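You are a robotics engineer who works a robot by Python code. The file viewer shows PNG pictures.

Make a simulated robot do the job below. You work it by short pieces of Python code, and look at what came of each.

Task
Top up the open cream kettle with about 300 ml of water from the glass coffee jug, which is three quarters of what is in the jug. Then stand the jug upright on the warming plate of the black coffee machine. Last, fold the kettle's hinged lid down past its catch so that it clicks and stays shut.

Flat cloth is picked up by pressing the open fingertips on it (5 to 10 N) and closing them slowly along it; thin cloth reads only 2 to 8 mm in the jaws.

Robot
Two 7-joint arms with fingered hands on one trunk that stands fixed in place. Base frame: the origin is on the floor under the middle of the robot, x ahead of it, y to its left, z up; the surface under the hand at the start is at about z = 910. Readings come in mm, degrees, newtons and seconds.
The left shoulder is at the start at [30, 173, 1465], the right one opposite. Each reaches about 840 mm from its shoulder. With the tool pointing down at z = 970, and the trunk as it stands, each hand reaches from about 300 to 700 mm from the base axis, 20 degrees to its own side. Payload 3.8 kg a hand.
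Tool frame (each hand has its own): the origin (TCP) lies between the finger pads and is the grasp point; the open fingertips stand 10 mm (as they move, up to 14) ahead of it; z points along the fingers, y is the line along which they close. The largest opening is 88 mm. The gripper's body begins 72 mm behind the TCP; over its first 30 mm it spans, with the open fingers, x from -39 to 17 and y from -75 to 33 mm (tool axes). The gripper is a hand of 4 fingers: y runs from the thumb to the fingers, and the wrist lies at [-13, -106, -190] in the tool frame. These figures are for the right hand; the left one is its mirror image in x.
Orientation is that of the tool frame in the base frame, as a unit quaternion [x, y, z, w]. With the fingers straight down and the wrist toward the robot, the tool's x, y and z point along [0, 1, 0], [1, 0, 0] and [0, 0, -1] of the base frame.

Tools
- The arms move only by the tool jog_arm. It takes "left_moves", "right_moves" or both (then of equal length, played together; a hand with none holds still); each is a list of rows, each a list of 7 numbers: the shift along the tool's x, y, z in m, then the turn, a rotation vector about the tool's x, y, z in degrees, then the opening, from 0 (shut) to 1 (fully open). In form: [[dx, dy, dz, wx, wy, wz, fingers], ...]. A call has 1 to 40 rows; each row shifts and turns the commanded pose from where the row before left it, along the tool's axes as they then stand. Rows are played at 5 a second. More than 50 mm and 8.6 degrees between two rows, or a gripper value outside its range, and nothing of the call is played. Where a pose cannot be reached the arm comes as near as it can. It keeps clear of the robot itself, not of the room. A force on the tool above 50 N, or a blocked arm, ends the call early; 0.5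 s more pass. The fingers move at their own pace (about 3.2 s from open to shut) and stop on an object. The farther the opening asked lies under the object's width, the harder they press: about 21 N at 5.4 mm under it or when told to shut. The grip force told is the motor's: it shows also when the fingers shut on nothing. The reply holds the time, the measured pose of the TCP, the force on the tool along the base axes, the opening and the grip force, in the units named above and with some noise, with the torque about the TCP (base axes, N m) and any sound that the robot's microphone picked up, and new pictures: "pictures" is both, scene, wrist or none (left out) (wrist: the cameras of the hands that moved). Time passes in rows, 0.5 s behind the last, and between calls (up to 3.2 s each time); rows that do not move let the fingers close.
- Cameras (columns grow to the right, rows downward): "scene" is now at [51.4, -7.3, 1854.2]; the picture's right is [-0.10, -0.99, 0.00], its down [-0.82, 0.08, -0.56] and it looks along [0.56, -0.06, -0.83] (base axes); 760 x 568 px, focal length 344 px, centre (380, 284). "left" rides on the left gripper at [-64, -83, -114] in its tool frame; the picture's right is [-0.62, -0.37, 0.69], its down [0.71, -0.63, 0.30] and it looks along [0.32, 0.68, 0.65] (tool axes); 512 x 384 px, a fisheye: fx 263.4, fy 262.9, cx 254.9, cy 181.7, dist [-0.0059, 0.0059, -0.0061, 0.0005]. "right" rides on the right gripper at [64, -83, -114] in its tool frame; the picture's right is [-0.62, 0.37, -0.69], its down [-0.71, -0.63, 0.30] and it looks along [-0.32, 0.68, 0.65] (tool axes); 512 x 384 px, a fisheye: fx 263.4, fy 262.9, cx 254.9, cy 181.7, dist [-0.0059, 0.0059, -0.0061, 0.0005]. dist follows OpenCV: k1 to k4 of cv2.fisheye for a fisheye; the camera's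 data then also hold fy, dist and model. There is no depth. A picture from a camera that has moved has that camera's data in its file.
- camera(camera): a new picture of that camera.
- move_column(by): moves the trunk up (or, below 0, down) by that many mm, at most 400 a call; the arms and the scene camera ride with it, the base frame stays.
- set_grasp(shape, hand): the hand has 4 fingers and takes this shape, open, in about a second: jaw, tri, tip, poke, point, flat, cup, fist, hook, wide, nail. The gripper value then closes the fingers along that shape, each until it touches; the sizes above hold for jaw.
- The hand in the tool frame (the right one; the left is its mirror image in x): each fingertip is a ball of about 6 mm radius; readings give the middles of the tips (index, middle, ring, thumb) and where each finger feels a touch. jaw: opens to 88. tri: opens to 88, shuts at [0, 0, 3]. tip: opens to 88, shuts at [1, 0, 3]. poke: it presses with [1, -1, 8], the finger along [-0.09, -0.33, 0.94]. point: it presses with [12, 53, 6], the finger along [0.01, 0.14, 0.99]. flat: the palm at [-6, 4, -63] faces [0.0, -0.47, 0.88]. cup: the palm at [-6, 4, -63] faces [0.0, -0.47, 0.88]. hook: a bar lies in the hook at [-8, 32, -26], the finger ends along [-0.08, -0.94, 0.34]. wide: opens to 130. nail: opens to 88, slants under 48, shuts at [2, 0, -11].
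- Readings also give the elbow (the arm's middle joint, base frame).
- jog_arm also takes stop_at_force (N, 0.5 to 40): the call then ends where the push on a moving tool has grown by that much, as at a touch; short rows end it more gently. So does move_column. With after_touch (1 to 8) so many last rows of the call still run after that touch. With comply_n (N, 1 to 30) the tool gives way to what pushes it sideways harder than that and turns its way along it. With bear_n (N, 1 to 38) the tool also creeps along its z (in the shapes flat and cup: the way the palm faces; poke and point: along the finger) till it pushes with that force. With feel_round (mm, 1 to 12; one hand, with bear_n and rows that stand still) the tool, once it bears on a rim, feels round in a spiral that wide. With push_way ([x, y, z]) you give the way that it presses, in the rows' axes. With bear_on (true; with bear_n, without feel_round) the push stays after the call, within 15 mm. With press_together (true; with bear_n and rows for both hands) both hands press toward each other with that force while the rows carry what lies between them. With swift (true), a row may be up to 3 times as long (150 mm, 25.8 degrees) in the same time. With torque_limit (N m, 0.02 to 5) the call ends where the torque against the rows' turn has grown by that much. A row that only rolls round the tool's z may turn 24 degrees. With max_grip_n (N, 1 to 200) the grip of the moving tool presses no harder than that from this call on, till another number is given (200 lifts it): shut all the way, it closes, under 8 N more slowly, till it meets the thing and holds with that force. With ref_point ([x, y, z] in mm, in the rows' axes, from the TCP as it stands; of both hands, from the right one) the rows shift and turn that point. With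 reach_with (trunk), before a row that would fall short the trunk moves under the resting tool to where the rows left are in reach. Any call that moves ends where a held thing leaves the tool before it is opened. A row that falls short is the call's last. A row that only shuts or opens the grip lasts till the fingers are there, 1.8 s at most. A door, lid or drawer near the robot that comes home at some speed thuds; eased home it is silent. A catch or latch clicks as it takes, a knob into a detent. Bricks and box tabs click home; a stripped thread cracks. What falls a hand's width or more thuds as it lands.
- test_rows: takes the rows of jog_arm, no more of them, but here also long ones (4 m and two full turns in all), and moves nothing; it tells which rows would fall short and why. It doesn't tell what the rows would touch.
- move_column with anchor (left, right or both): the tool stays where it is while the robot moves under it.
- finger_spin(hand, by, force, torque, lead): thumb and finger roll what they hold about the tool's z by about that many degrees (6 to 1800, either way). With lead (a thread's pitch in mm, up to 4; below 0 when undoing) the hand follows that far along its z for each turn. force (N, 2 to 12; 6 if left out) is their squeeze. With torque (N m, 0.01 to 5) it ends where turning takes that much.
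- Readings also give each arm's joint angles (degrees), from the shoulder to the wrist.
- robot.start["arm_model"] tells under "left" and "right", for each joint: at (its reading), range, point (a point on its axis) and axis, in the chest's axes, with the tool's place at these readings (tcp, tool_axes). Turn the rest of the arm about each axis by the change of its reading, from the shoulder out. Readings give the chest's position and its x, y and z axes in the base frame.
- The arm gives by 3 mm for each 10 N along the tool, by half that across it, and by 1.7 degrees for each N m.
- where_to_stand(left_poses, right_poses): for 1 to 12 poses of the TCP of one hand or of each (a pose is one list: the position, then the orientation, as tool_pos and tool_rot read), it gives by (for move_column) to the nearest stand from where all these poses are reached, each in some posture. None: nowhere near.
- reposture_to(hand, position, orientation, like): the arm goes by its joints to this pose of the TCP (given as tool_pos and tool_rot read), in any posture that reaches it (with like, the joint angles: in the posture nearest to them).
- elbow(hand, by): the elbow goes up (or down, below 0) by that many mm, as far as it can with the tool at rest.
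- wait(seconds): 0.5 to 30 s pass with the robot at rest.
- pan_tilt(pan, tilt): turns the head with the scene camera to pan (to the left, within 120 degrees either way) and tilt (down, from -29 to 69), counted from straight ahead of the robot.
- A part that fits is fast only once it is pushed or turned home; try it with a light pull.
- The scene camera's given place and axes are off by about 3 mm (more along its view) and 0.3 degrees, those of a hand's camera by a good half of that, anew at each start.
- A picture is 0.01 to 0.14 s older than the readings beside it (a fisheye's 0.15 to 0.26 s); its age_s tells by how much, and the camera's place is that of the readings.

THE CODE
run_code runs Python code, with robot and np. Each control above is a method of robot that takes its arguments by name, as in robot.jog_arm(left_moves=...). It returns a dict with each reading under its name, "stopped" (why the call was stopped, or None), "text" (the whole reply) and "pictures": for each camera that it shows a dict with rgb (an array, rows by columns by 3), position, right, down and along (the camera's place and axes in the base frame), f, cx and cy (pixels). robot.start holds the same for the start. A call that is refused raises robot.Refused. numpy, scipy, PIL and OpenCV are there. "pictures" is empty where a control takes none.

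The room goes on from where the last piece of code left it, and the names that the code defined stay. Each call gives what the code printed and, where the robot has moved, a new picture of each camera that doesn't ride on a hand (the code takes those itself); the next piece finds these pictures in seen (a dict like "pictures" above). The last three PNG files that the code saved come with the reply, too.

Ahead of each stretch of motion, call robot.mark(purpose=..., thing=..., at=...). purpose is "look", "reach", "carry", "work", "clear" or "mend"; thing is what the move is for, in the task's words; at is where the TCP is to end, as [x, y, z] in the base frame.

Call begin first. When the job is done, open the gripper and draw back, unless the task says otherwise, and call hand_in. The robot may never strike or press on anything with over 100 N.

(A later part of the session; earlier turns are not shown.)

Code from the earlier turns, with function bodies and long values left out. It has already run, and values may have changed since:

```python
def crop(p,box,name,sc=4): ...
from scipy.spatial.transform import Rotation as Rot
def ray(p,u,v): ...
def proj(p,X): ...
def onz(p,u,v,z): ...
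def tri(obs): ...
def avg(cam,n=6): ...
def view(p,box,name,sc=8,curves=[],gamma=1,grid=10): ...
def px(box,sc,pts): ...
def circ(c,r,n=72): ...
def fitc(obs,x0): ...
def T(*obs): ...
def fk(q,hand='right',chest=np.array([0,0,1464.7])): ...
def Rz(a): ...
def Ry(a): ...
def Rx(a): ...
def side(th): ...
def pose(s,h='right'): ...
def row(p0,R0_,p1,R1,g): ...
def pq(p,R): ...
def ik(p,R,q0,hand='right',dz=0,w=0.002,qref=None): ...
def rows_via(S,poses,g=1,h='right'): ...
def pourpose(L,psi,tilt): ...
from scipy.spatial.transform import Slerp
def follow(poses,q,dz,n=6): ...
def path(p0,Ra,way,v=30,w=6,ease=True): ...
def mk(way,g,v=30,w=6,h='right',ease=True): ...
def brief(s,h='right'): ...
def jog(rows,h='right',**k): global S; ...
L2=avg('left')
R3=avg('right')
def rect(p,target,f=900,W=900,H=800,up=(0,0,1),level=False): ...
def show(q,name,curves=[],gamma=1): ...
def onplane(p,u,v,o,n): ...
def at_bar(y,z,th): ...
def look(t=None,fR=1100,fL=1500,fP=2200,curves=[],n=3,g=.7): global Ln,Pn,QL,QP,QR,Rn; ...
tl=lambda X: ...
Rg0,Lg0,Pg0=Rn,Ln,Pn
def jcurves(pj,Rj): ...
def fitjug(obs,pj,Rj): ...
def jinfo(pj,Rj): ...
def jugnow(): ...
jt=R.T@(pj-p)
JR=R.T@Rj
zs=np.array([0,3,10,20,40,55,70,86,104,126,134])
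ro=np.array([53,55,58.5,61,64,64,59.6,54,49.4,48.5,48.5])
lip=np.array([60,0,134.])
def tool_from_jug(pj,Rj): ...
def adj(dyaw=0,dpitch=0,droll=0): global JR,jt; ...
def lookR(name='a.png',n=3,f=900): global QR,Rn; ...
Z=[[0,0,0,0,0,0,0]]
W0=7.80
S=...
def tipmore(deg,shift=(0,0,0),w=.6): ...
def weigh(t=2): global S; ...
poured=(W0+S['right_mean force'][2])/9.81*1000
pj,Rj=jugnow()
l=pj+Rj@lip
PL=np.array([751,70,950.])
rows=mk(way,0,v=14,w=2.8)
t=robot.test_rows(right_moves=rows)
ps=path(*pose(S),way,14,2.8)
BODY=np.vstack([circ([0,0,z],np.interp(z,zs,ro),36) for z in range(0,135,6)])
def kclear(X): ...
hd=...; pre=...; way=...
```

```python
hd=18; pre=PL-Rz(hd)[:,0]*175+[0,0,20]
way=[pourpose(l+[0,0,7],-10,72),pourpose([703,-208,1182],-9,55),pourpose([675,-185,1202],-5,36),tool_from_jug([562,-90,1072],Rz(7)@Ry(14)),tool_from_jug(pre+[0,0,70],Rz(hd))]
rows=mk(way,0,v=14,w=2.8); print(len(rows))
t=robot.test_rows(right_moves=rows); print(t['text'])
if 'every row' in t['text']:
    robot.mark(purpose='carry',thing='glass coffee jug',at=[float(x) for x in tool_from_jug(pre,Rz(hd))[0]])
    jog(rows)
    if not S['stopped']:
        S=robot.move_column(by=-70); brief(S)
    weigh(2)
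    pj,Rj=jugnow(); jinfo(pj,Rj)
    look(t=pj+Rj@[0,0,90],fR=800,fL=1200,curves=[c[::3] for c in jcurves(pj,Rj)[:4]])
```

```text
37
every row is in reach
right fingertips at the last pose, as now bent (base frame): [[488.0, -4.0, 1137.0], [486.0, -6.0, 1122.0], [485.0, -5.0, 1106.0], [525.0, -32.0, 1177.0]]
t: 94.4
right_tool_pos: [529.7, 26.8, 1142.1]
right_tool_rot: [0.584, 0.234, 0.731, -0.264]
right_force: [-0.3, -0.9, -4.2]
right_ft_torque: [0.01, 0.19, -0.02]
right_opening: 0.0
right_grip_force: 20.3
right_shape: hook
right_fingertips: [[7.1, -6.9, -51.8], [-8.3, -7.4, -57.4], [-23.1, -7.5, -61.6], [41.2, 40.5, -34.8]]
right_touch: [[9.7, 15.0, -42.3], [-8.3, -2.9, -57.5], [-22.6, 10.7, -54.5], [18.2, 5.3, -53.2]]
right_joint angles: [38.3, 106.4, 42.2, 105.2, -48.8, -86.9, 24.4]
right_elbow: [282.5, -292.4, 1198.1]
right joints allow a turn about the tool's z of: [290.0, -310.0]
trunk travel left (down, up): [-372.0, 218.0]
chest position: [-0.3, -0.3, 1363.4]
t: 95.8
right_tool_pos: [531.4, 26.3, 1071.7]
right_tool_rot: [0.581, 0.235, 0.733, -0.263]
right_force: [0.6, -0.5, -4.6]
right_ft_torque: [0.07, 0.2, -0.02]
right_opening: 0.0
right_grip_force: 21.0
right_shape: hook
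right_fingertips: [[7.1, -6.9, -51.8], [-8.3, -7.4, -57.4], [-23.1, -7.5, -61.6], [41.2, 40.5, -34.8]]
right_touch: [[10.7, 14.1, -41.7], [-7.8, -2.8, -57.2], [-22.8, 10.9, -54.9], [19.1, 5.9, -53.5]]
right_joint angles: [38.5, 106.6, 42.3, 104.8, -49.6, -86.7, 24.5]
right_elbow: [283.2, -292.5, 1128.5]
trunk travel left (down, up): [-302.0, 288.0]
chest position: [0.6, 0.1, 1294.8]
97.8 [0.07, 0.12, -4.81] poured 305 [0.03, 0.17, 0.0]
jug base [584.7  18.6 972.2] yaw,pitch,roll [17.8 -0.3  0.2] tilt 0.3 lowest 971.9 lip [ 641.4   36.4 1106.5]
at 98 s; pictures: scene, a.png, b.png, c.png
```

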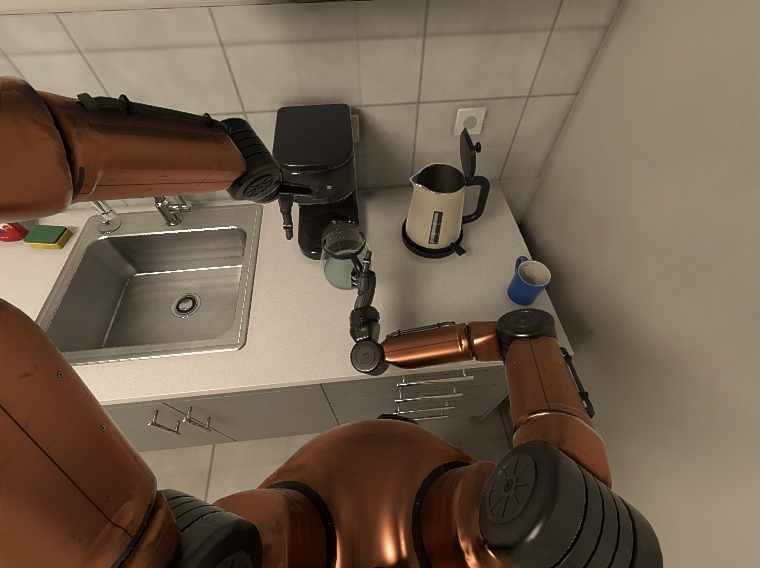

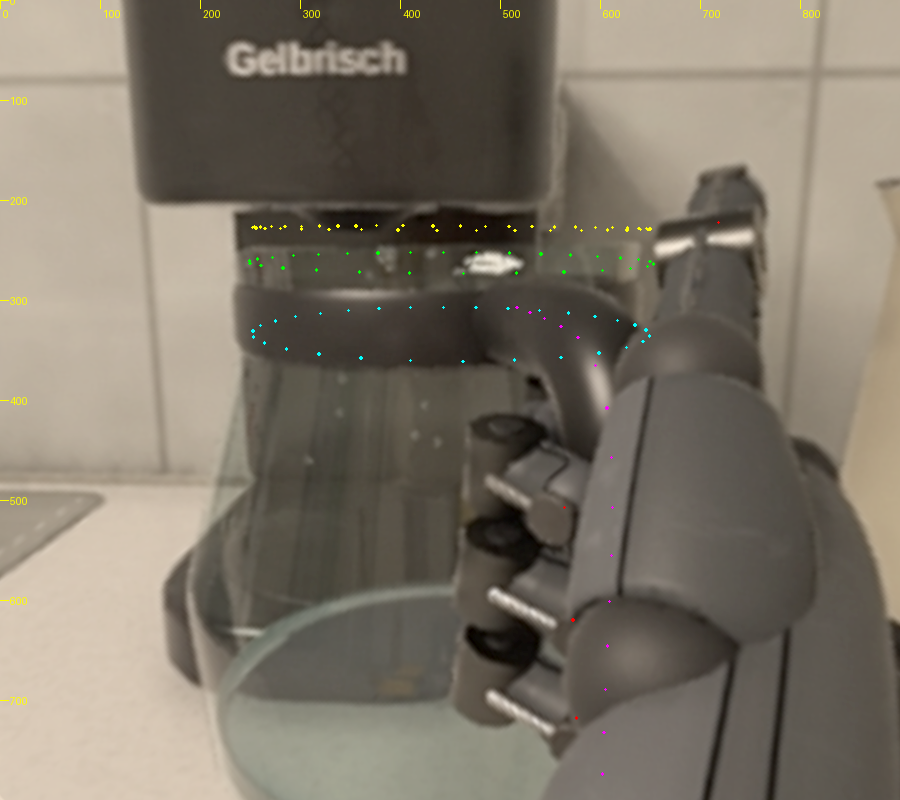

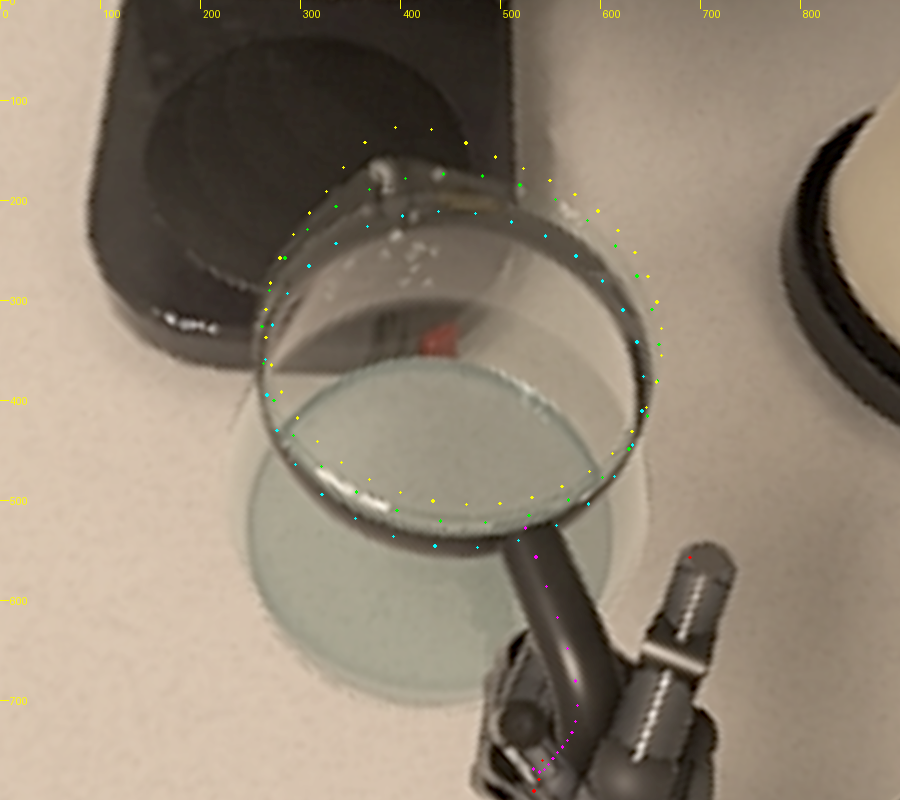

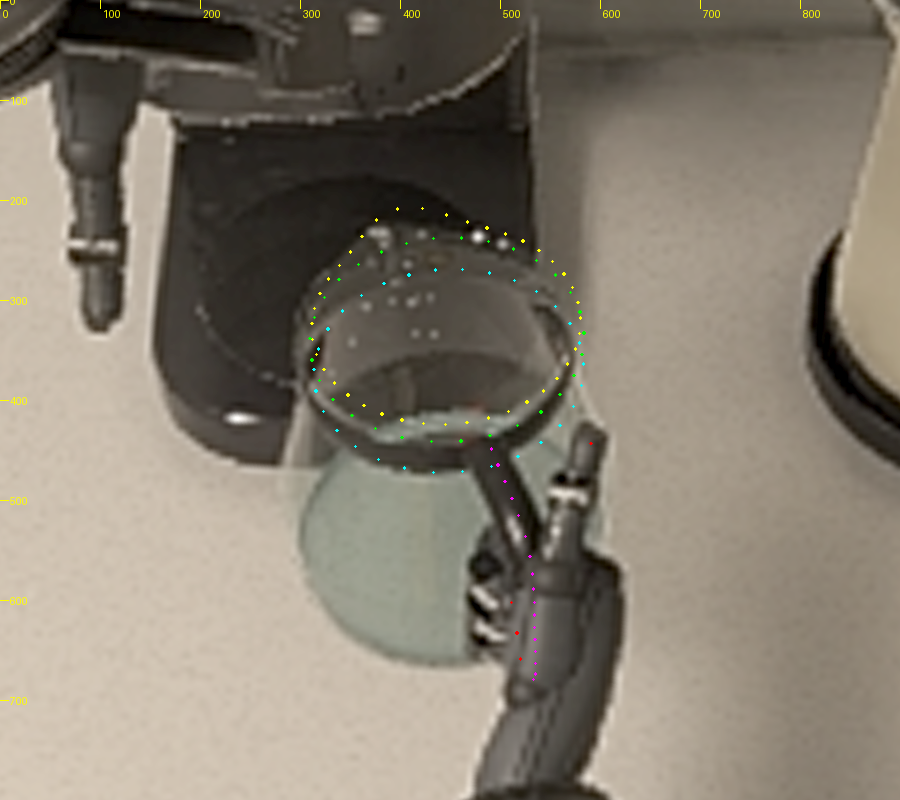

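```python
obs=[(QL,dict(t=[(450,535),(380,520),(310,465),(600,480),(450,188),(550,215),(625,295),(330,222)],b=[(450,557),(375,540),(305,482),(610,492),(450,222),(540,245),(605,310),(340,250)],h=[(532,538),(555,595),(577,650)])),
 (QP,dict(t=[(420,442),(350,420),(520,420)],b=[(420,470),(345,443),(525,445)],h=[(483,455),(503,500)])),
 (QR,dict(t=[(260,286),(350,290),(450,288)],b=[(260,358),(350,366),(450,365)],r=[(280,248),(400,245),(580,246)],h=[(520,322),(575,340),(597,400)]))]
pj,Rj,e=fitjug(obs,*jugnow()); print(e); jinfo(pj,Rj)
Rn=avg('right',8);Ln=avg('left',8);Pn=avg('scene',8)
M1=rect(Rn,[750,70,1060],f=1500); show(M1,'a.png',[c[::3] for c in jcurves(pj,Rj)],.45)
M2=rect(R3,[750,70,1060],f=2000); show(M2,'b.png',[circ([751,70,950],67)],.45)
M3=rect(Ln,[700,60,980],f=1300); show(M3,'c.png',[circ([751,70,950],67)]+[c[::3] for c in jcurves(pj,Rj)],.45)
```

```text
1.316700069124357
jug base [579.9  18.3 968.2] yaw,pitch,roll [18.6  2.1  0.2] tilt 2.1 lowest 966.2 lip [ 641.5   38.6 1099.9]
at 98 s; pictures: a.png, b.png, c.png
```

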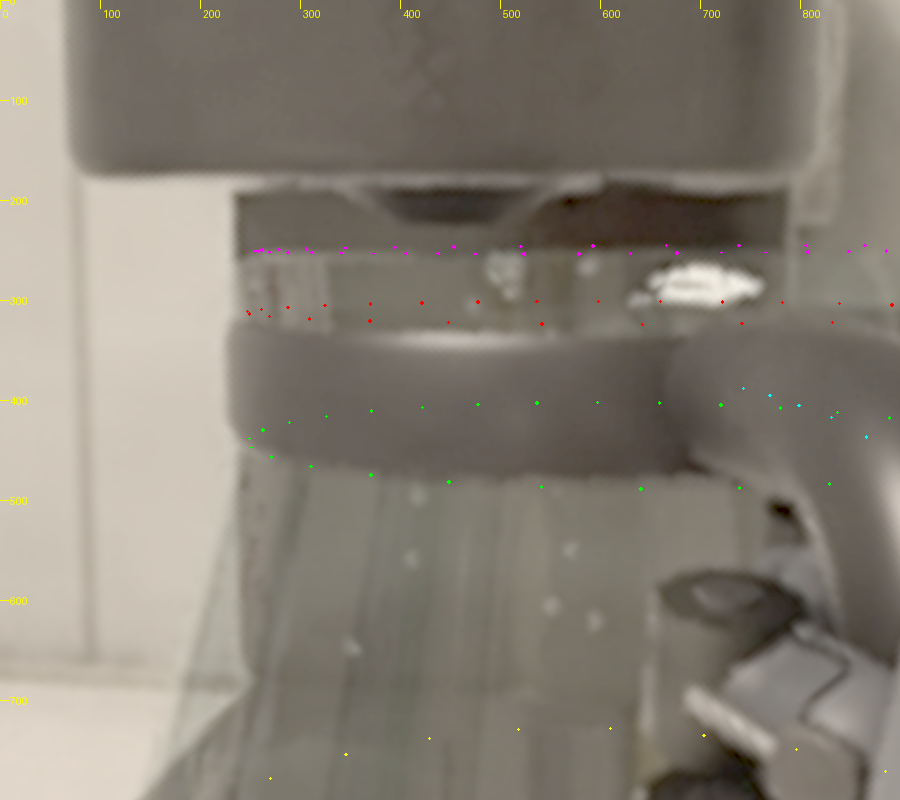

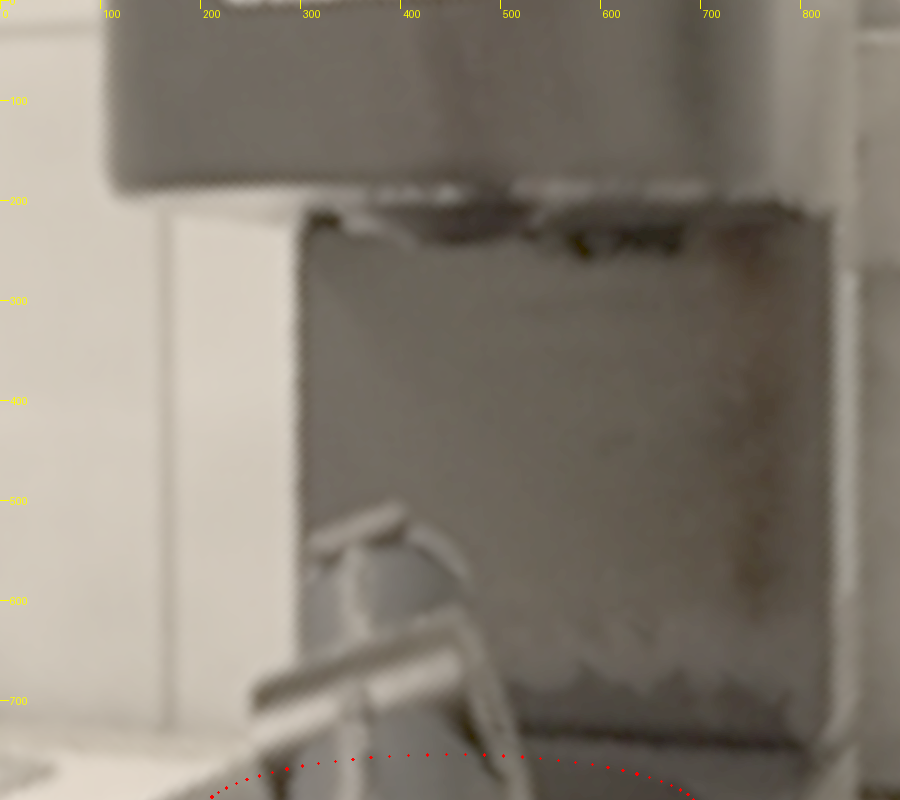

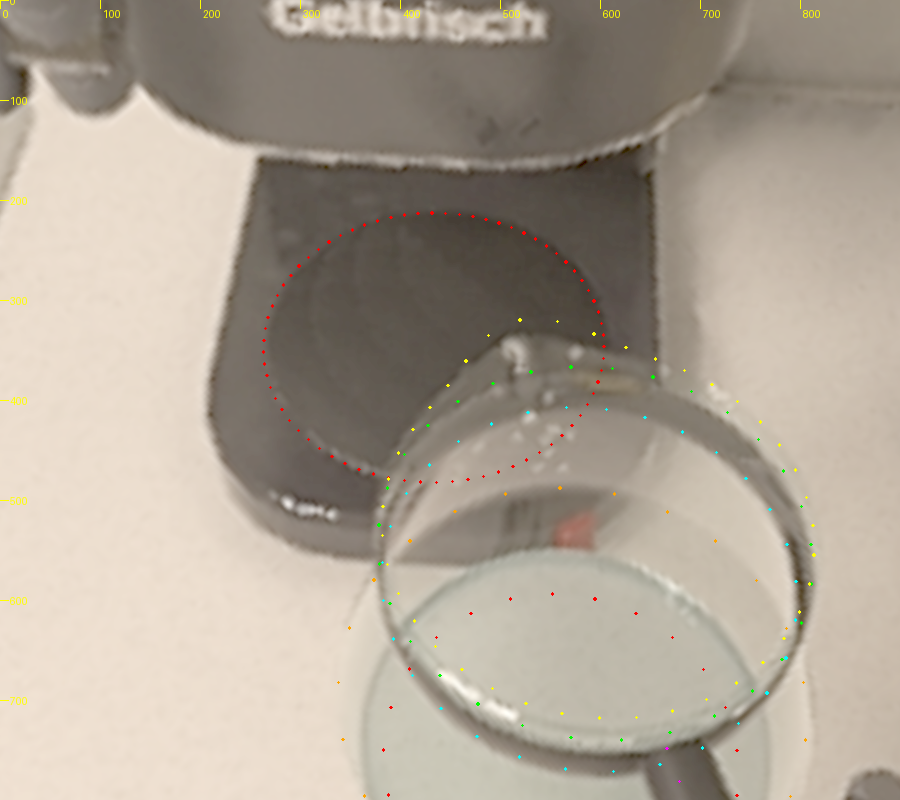

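```python
ex=np.array([1,0,0.])
print(Rn['position'])
print('cone',onplane(M1,450,224,[751,0,0],ex),onplane(M2,460,245,[751,0,0],ex))
print('head',onplane(M1,450,174,[680,0,0],ex),onplane(M2,350,182,[680,0,0],ex))
print('rim seen',onplane(M1,510,252,[640,0,0],ex),onplane(M1,700,252,[540,0,0],ex))
print('base top at column',onplane(M2,700,740,[850,0,0],ex))
LL=rect(L2,[750,70,950],f=1700); show(LL,'a.png',[circ([751,70,950],67)],.45)
RR=rect(R3,[720,50,950],f=2200); show(RR,'b.png',[circ([751,70,950],67)],.45)
RR2=rect(Rg0,[720,50,950],f=2200); show(RR2,'c.png',[circ([751,70,950],67)],.45)
```

```text
[ 381.2    7.5 1107.4]
cone [ 751.      70.169 1103.932] [ 751.     67.5  1101.68]
head [ 680.      58.137 1114.522] [ 680.      71.202 1113.311]
rim seen [ 640.      40.828 1100.176] [ 540.       8.047 1103.06 ]
base top at column [850.     21.857 952.051]
at 98 s; pictures: a.png, b.png, c.png
```

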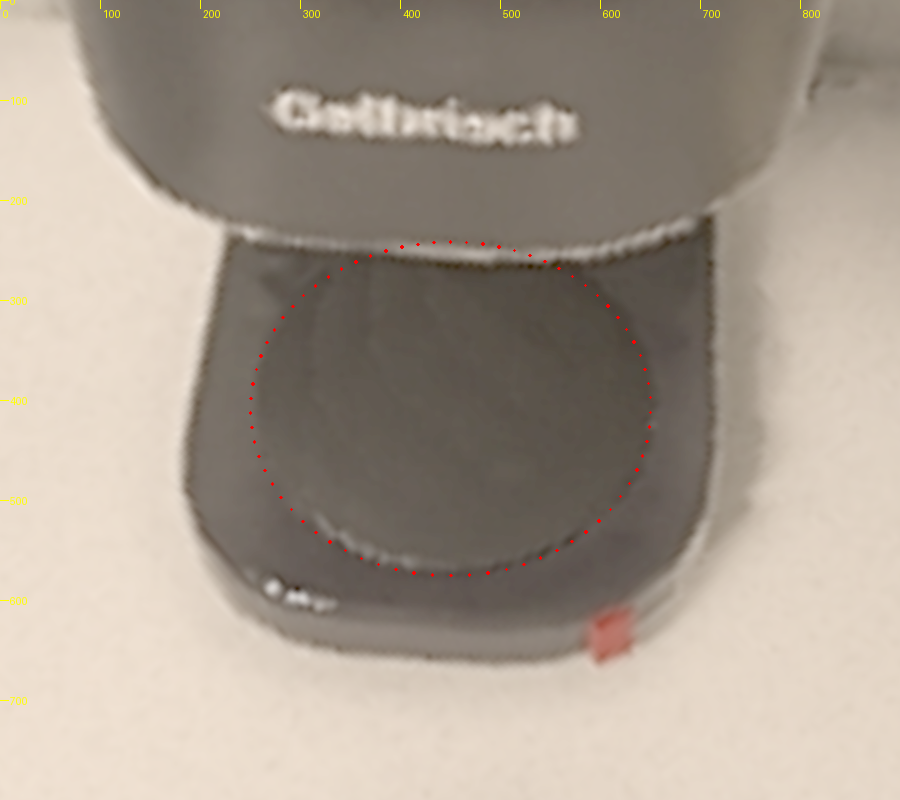

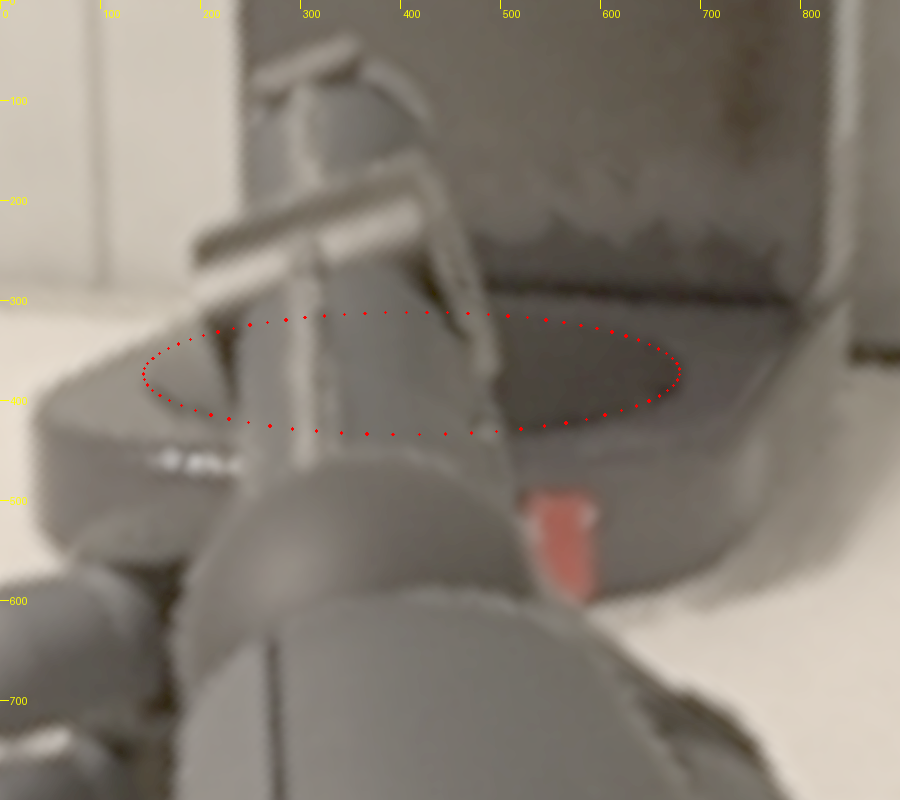

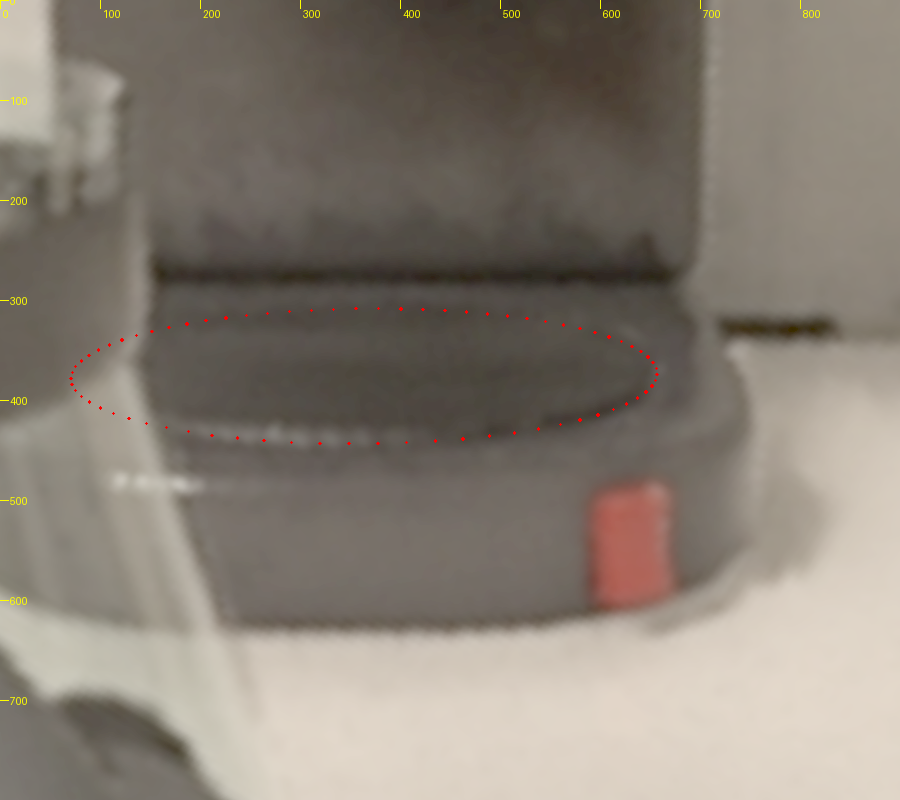

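```python
p,R=pose(S); jt=R.T@(pj-p); JR=R.T@Rj
PL=np.array([751,69.5,951.5]); eh=Rz(hd)[:,0]
robot.mark(purpose='carry',thing='glass coffee jug',at=[float(x) for x in tool_from_jug(PL,Rz(hd))[0]])
print(robot.test_rows(right_moves=rows_via(S,[tool_from_jug(PL+[0,0,9],Rz(hd)),tool_from_jug(PL-[0,0,8],Rz(hd))],0))['text'])
way=[tool_from_jug(PL-eh*145+[0,0,11],Rz(hd)),tool_from_jug(PL-eh*88+[0,0,9],Rz(hd))]
jog(mk(way,0,v=9,w=1))
pj,Rj=jugnow(); jinfo(pj,Rj)
def lookM():
    global Rn,Ln,Pn,M1,M2,M3
    pj,Rj=jugnow()
    Rn=avg('right',4);Ln=avg('left',4);Pn=avg('scene',4)
    cv=[c[::3] for c in jcurves(pj,Rj)]+[circ(PL,66)]
    M1=rect(Rn,[750,70,1010],f=1000); show(M1,'a.png',cv,.5)
    M2=rect(Pn,[700,60,1000],f=2500); show(M2,'b.png',cv,.5)
    M3=rect(Ln,[700,60,1000],f=1300); show(M3,'c.png',cv,.5)
lookM()
```

```text
every row is in reach
right fingertips at the last pose, as now bent (base frame): [[655.0, 48.0, 1039.0], [653.0, 46.0, 1023.0], [653.0, 46.0, 1007.0], [690.0, 19.0, 1079.0]]
t: 100.5
right_tool_pos: [614.0, 50.0, 1061.8]
right_tool_rot: [0.57, 0.234, 0.744, -0.256]
right_force: [0.1, 0.3, -5.2]
right_ft_torque: [0.04, 0.19, 0.01]
right_opening: 0.0
right_grip_force: 20.8
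right_shape: hook
right_fingertips: [[7.1, -6.9, -51.8], [-8.3, -7.4, -57.4], [-23.1, -7.5, -61.6], [41.2, 40.5, -34.8]]
right_touch: [[9.5, 14.1, -41.3], [-7.7, -3.2, -57.1], [-23.5, 10.8, -55.1], [18.6, 4.4, -54.1]]
right_joint angles: [24.6, 106.4, 43.2, 82.2, -42.4, -81.2, 37.0]
right_elbow: [315.5, -232.3, 1150.2]
right joints allow a turn about the tool's z of: [240.0, -320.0]
trunk travel left (down, up): [-302.0, 288.0]
chest position: [0.5, 0.2, 1293.8]
jug base [666.   41.7 958.4] yaw,pitch,roll [17.9  0.3 -0.2] tilt 0.3 lowest 958.1 lip [ 723.6   60.7 1092.1]
at 101 s; pictures: scene, a.png, b.png, c.png
```

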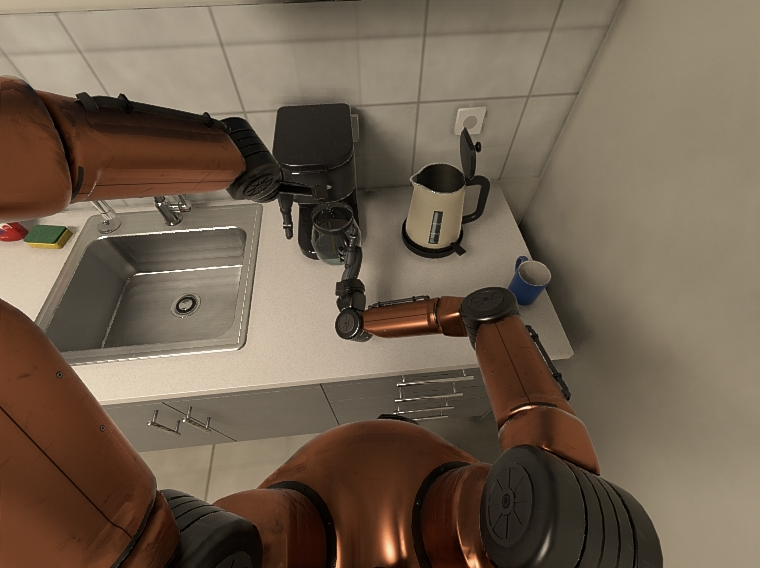

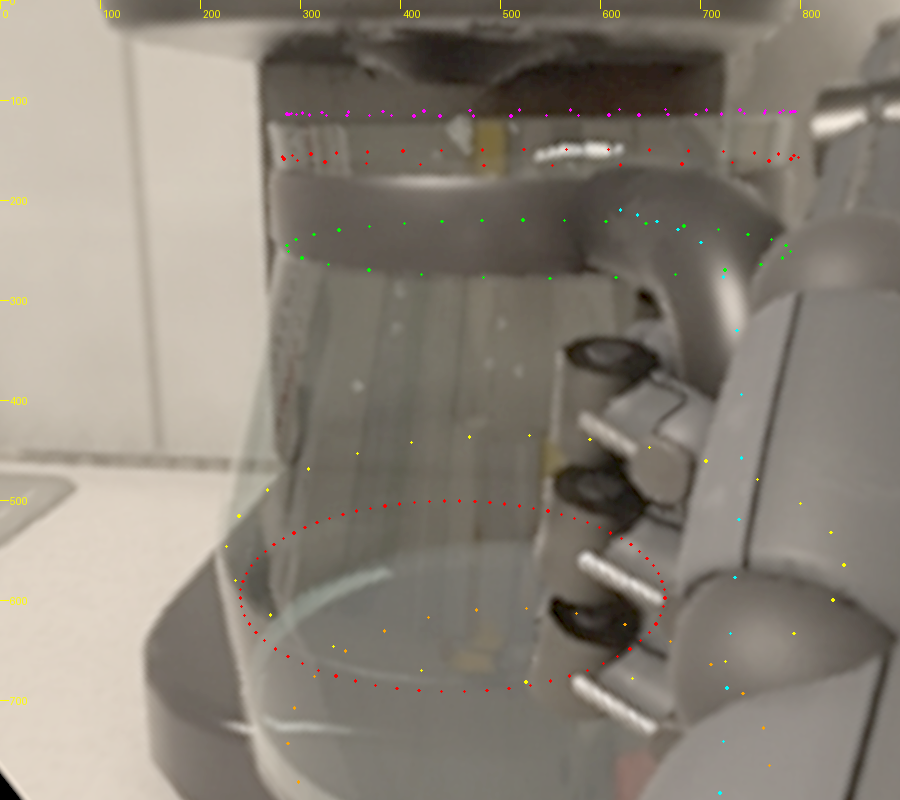

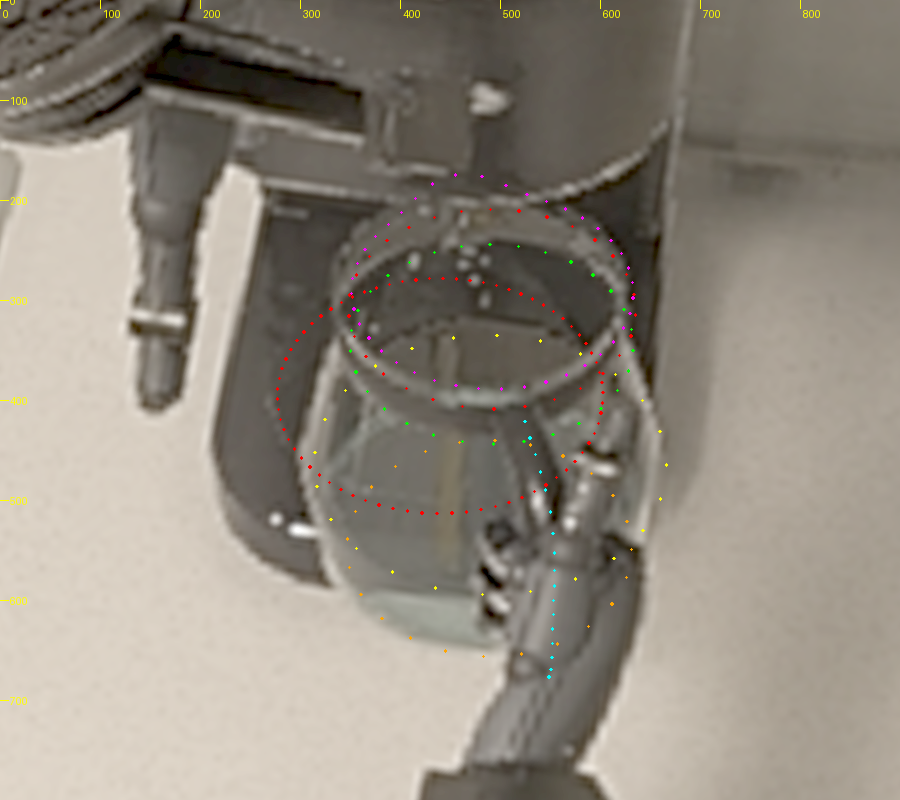

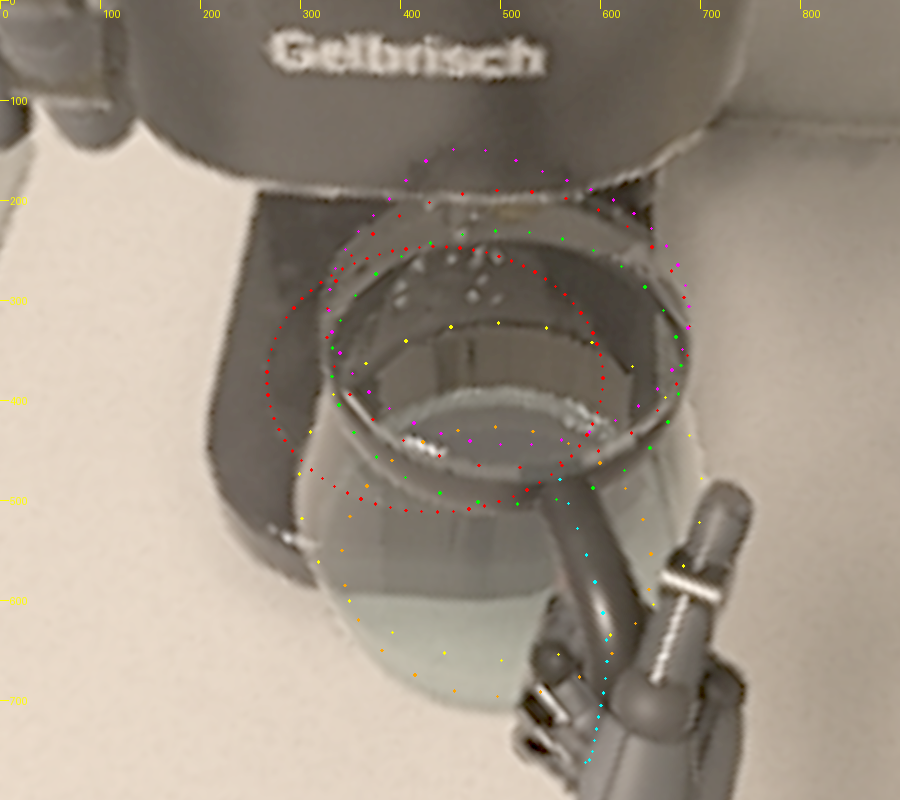

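```python
tgt=np.array([753,67.5,960.5])
jog(mk([tool_from_jug(tgt,Rz(hd))],0,v=5,w=1),stop_at_force=5)
jinfo(*jugnow())
if not S['stopped']:
    p,R=pose(S)
    jog(mk([(p+[0,0,-16],R)],0,v=1.2,ease=False),stop_at_force=4.5)
    jinfo(*jugnow())
lookM()
```

```text
t: 105.4
right_tool_pos: [701.9, 75.6, 1064.0]
right_tool_rot: [0.569, 0.235, 0.745, -0.257]
right_force: [0.3, 0.0, -4.5]
right_ft_torque: [0.08, 0.23, 0.02]
right_opening: 0.0
right_grip_force: 20.8
right_shape: hook
right_fingertips: [[7.1, -6.9, -51.8], [-8.3, -7.4, -57.4], [-23.1, -7.5, -61.6], [41.2, 40.5, -34.8]]
right_touch: [[10.3, 14.0, -41.8], [-8.1, -3.0, -57.4], [-23.6, 11.3, -55.0], [19.5, 5.0, -54.1]]
right_joint angles: [10.9, 111.2, 47.7, 51.2, -40.4, -66.0, 48.0]
right_elbow: [320.0, -153.7, 1155.3]
right joints allow a turn about the tool's z of: [150.0, -20.0]
trunk travel left (down, up): [-302.0, 288.0]
chest position: [0.5, 0.1, 1293.8]
jug base [754.2  67.5 960.8] yaw,pitch,roll [18.1  0.1 -0.2] tilt 0.2 lowest 960.5 lip [ 811.4   86.5 1094.6]
t: 108.6
right_tool_pos: [701.0, 75.1, 1052.6]
right_tool_rot: [0.57, 0.235, 0.744, -0.256]
right_force: [0.0, -0.6, -0.8]
right_ft_torque: [0.0, 0.27, 0.02]
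right_opening: 0.0
right_grip_force: 21.1
right_shape: hook
right_fingertips: [[7.1, -6.9, -51.8], [-8.3, -7.4, -57.4], [-23.1, -7.5, -61.6], [41.2, 40.5, -34.8]]
right_touch: [[9.8, 14.6, -42.8], [-8.2, -3.2, -56.3], [-22.7, 11.1, -53.9], [20.1, 4.6, -55.0]]
right_joint angles: [9.1, 111.9, 44.7, 48.0, -38.8, -66.3, 51.0]
right_elbow: [320.4, -145.8, 1152.4]
right joints allow a turn about the tool's z of: [150.0, -10.0]
trunk travel left (down, up): [-302.0, 288.0]
chest position: [-0.3, -0.5, 1294.9]
stopped in row 14 (right hand): the force on the tool changed by as much as was asked; the commanded pose now lies on the row's line, as far along as the tool got
jug base [753.   66.7 949.3] yaw,pitch,roll [18.   0.3 -0.2] tilt 0.4 lowest 948.9 lip [ 810.6   85.9 1083. ]
at 109 s; pictures: scene, a.png, b.png, c.png
```

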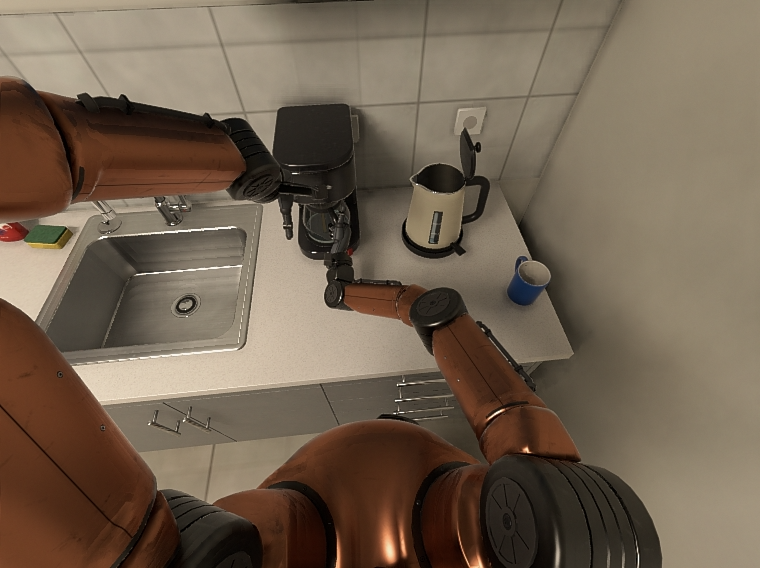

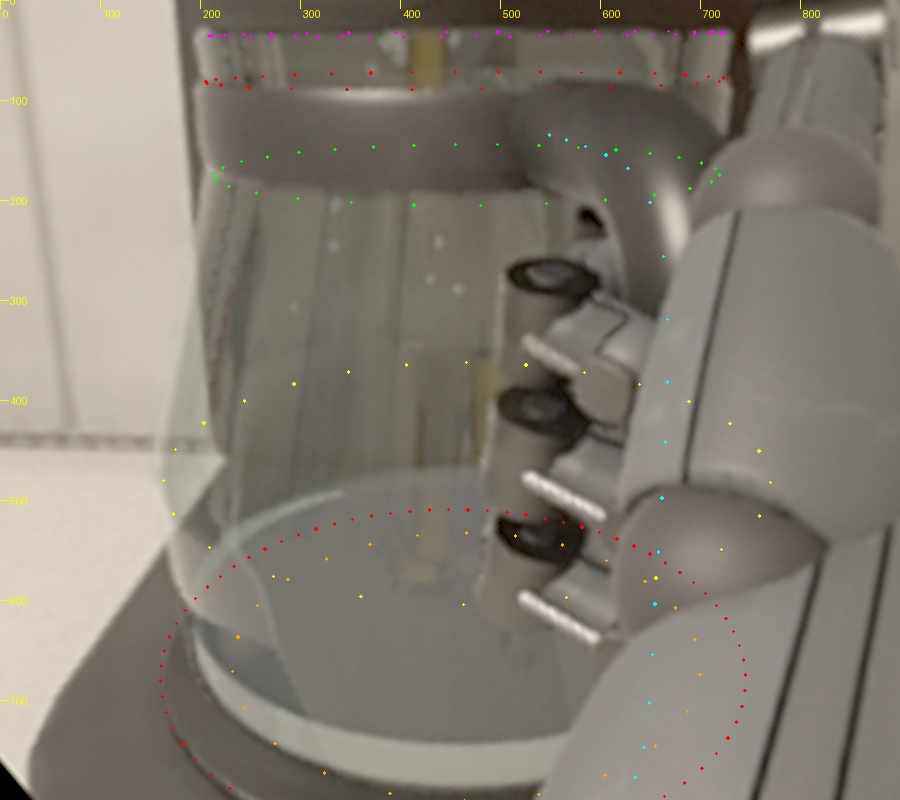

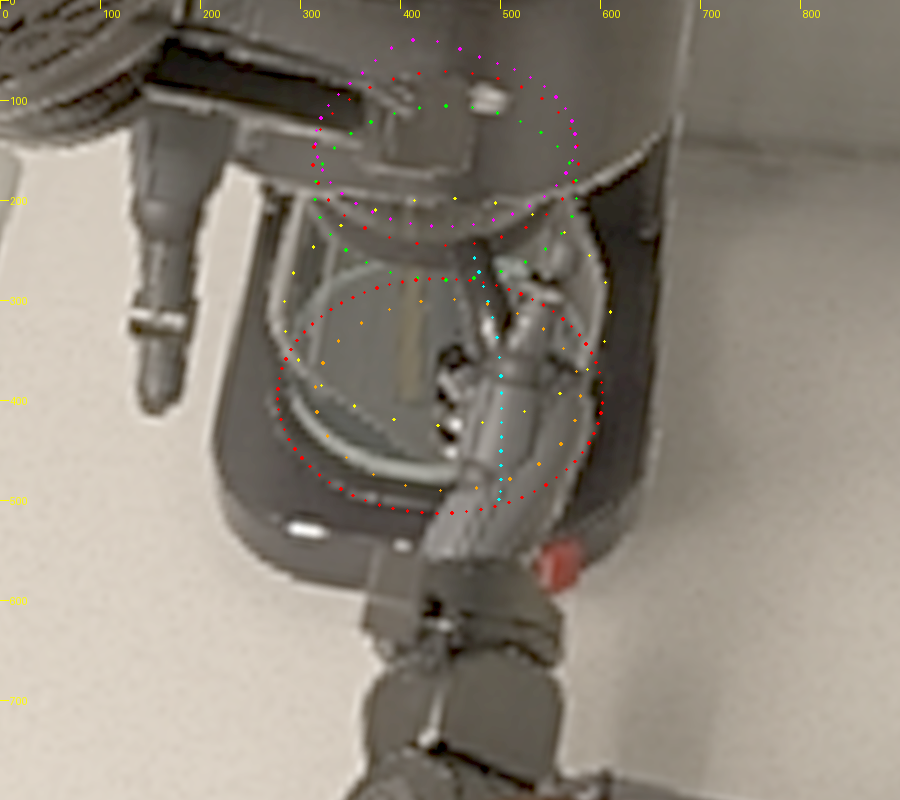

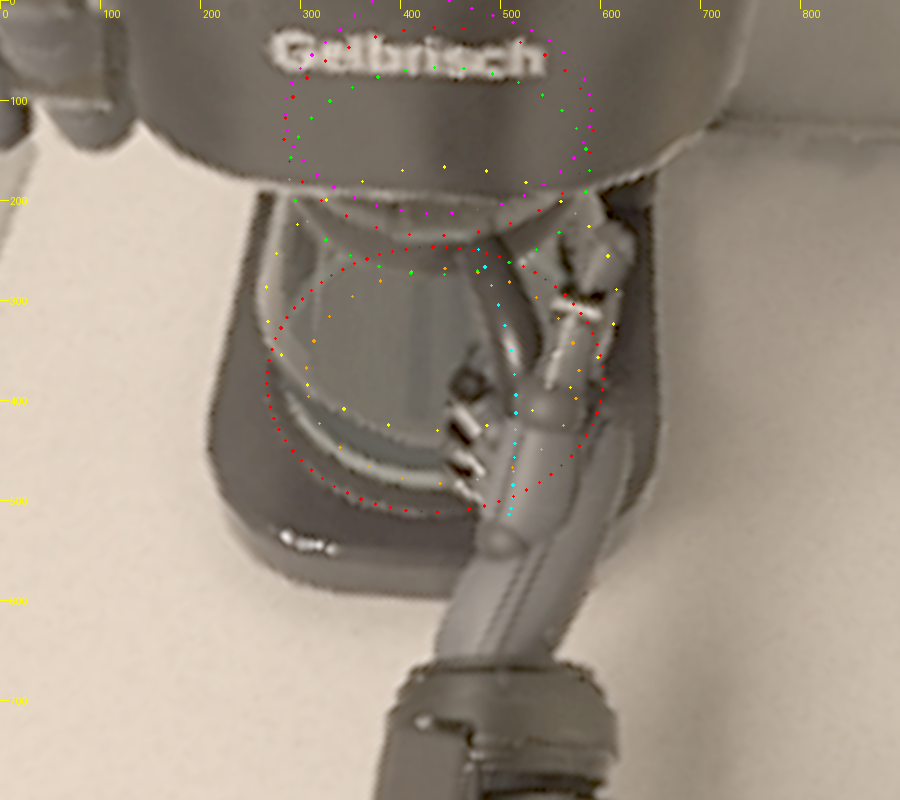

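```python
p,R=pose(S); pj,Rj=jugnow()
Bp=pj+Rj@[-95,0,88]; b0=R.T@(Bp-p); print(Bp,b0)
th=np.degrees(np.arctan2(R[1,2],R[0,2])); print(th)
sl=Slerp([0,1],Rot.from_matrix([R,side(th+4)]))
def rel(s,b): 
    Rr=sl(s).as_matrix(); return Bp-Rr@np.array(b,float),Rr
keys=np.array([0,.15,.3,.45,.6,.8,1]); 
sv=[0,0,.3,.6,.85,1,1]; by=[b0[1],b0[1],8,12,15,16,15]; bz=[b0[2],b0[2],-49,-45,-42,-37,-32]; bx=[b0[0],b0[0],-2,-1,0,0,0]
def relg(g): return rel(np.interp(g,keys,sv),[np.interp(g,keys,k) for k in (bx,by,bz)])
def relrows(gs,gc):
    rows=rows_via(S,[relg(g) for g in gs],0)
    return [[float(x) for x in r[:6]]+[float(c)] for r,c in zip(rows,gc)]
robot.mark(purpose='clear',thing='glass coffee jug',at=[float(x) for x in rel(1,[0,2,60])[0]])
print(robot.test_rows(right_moves=relrows([.3,.6,1],[.3,.6,1]))['text'])
jog(relrows([0,0,0,.2,.25,.3],[.15,.15,.32,.32,.32,.32]))
if S['right_opening']>8:
    jog(relrows([.33,.38,.44,.5,.55,.6],[.42,.42,.52,.52,.62,.62]))
def lookM(cv=None):
    global Rn,Ln,Pn,M1,M2,M3
    Rn=avg('right',4);Ln=avg('left',4);Pn=avg('scene',4)
    cv=[c[::3] for c in jcurves(PL,Rz(hd))]+[circ(PL,66)]
    M1=rect(Rn,[730,65,1020],f=900); show(M1,'a.png',cv,.5)
    M2=rect(Pn,[700,60,1000],f=2500); show(M2,'b.png',cv,.5)
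    M3=rect(Ln,[700,60,1000],f=1300); show(M3,'c.png',cv,.5)
lookM()
```

```text
[ 662.971   37.83  1037.731] [ -1.887   2.706 -55.186]
41.39303297123552
every row is in reach
right fingertips at the last pose, as now bent (base frame): [[634.0, 38.0, 1043.0], [629.0, 35.0, 1028.0], [626.0, 33.0, 1013.0], [679.0, 17.0, 1078.0]]
t: 111.3
right_tool_pos: [692.9, 76.1, 1047.6]
right_tool_rot: [0.592, 0.247, 0.721, -0.263]
right_force: [1.2, 0.2, 0.8]
right_ft_torque: [-0.1, 0.01, 0.06]
right_opening: 13.1
right_grip_force: 0.1
right_shape: hook
right_fingertips: [[6.3, 6.0, -32.5], [-7.3, 7.7, -31.0], [-23.1, 4.3, -35.0], [41.1, 41.2, -35.3]]
right_touch: [[2.1, 27.5, -41.1], -, -, -]
right_joint angles: [12.2, 109.0, 43.9, 56.3, -36.5, -65.8, 46.0]
right_elbow: [325.9, -166.3, 1161.8]
right joints allow a turn about the tool's z of: [150.0, -30.0]
trunk travel left (down, up): [-302.0, 288.0]
chest position: [-0.1, -0.7, 1294.9]
t: 113.7
right_tool_pos: [683.3, 77.7, 1038.4]
right_tool_rot: [0.641, 0.267, 0.667, -0.27]
right_force: [-0.5, -2.2, 0.3]
right_ft_torque: [0.0, 0.02, -0.01]
right_opening: 24.4
right_grip_force: 0.1
right_shape: hook
right_fingertips: [[6.1, 11.0, -22.8], [-8.2, 14.3, -18.9], [-22.8, 9.7, -24.8], [41.9, 40.8, -35.0]]
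right_touch: [-, -, -, [34.7, 32.4, -36.7]]
right_joint angles: [15.4, 104.5, 43.2, 66.7, -29.5, -62.9, 37.3]
right_elbow: [330.5, -191.3, 1175.0]
right joints allow a turn about the tool's z of: [90.0, -50.0]
trunk travel left (down, up): [-302.0, 288.0]
chest position: [-0.3, -0.6, 1294.9]
at 114 s; pictures: scene, a.png, b.png, c.png
```

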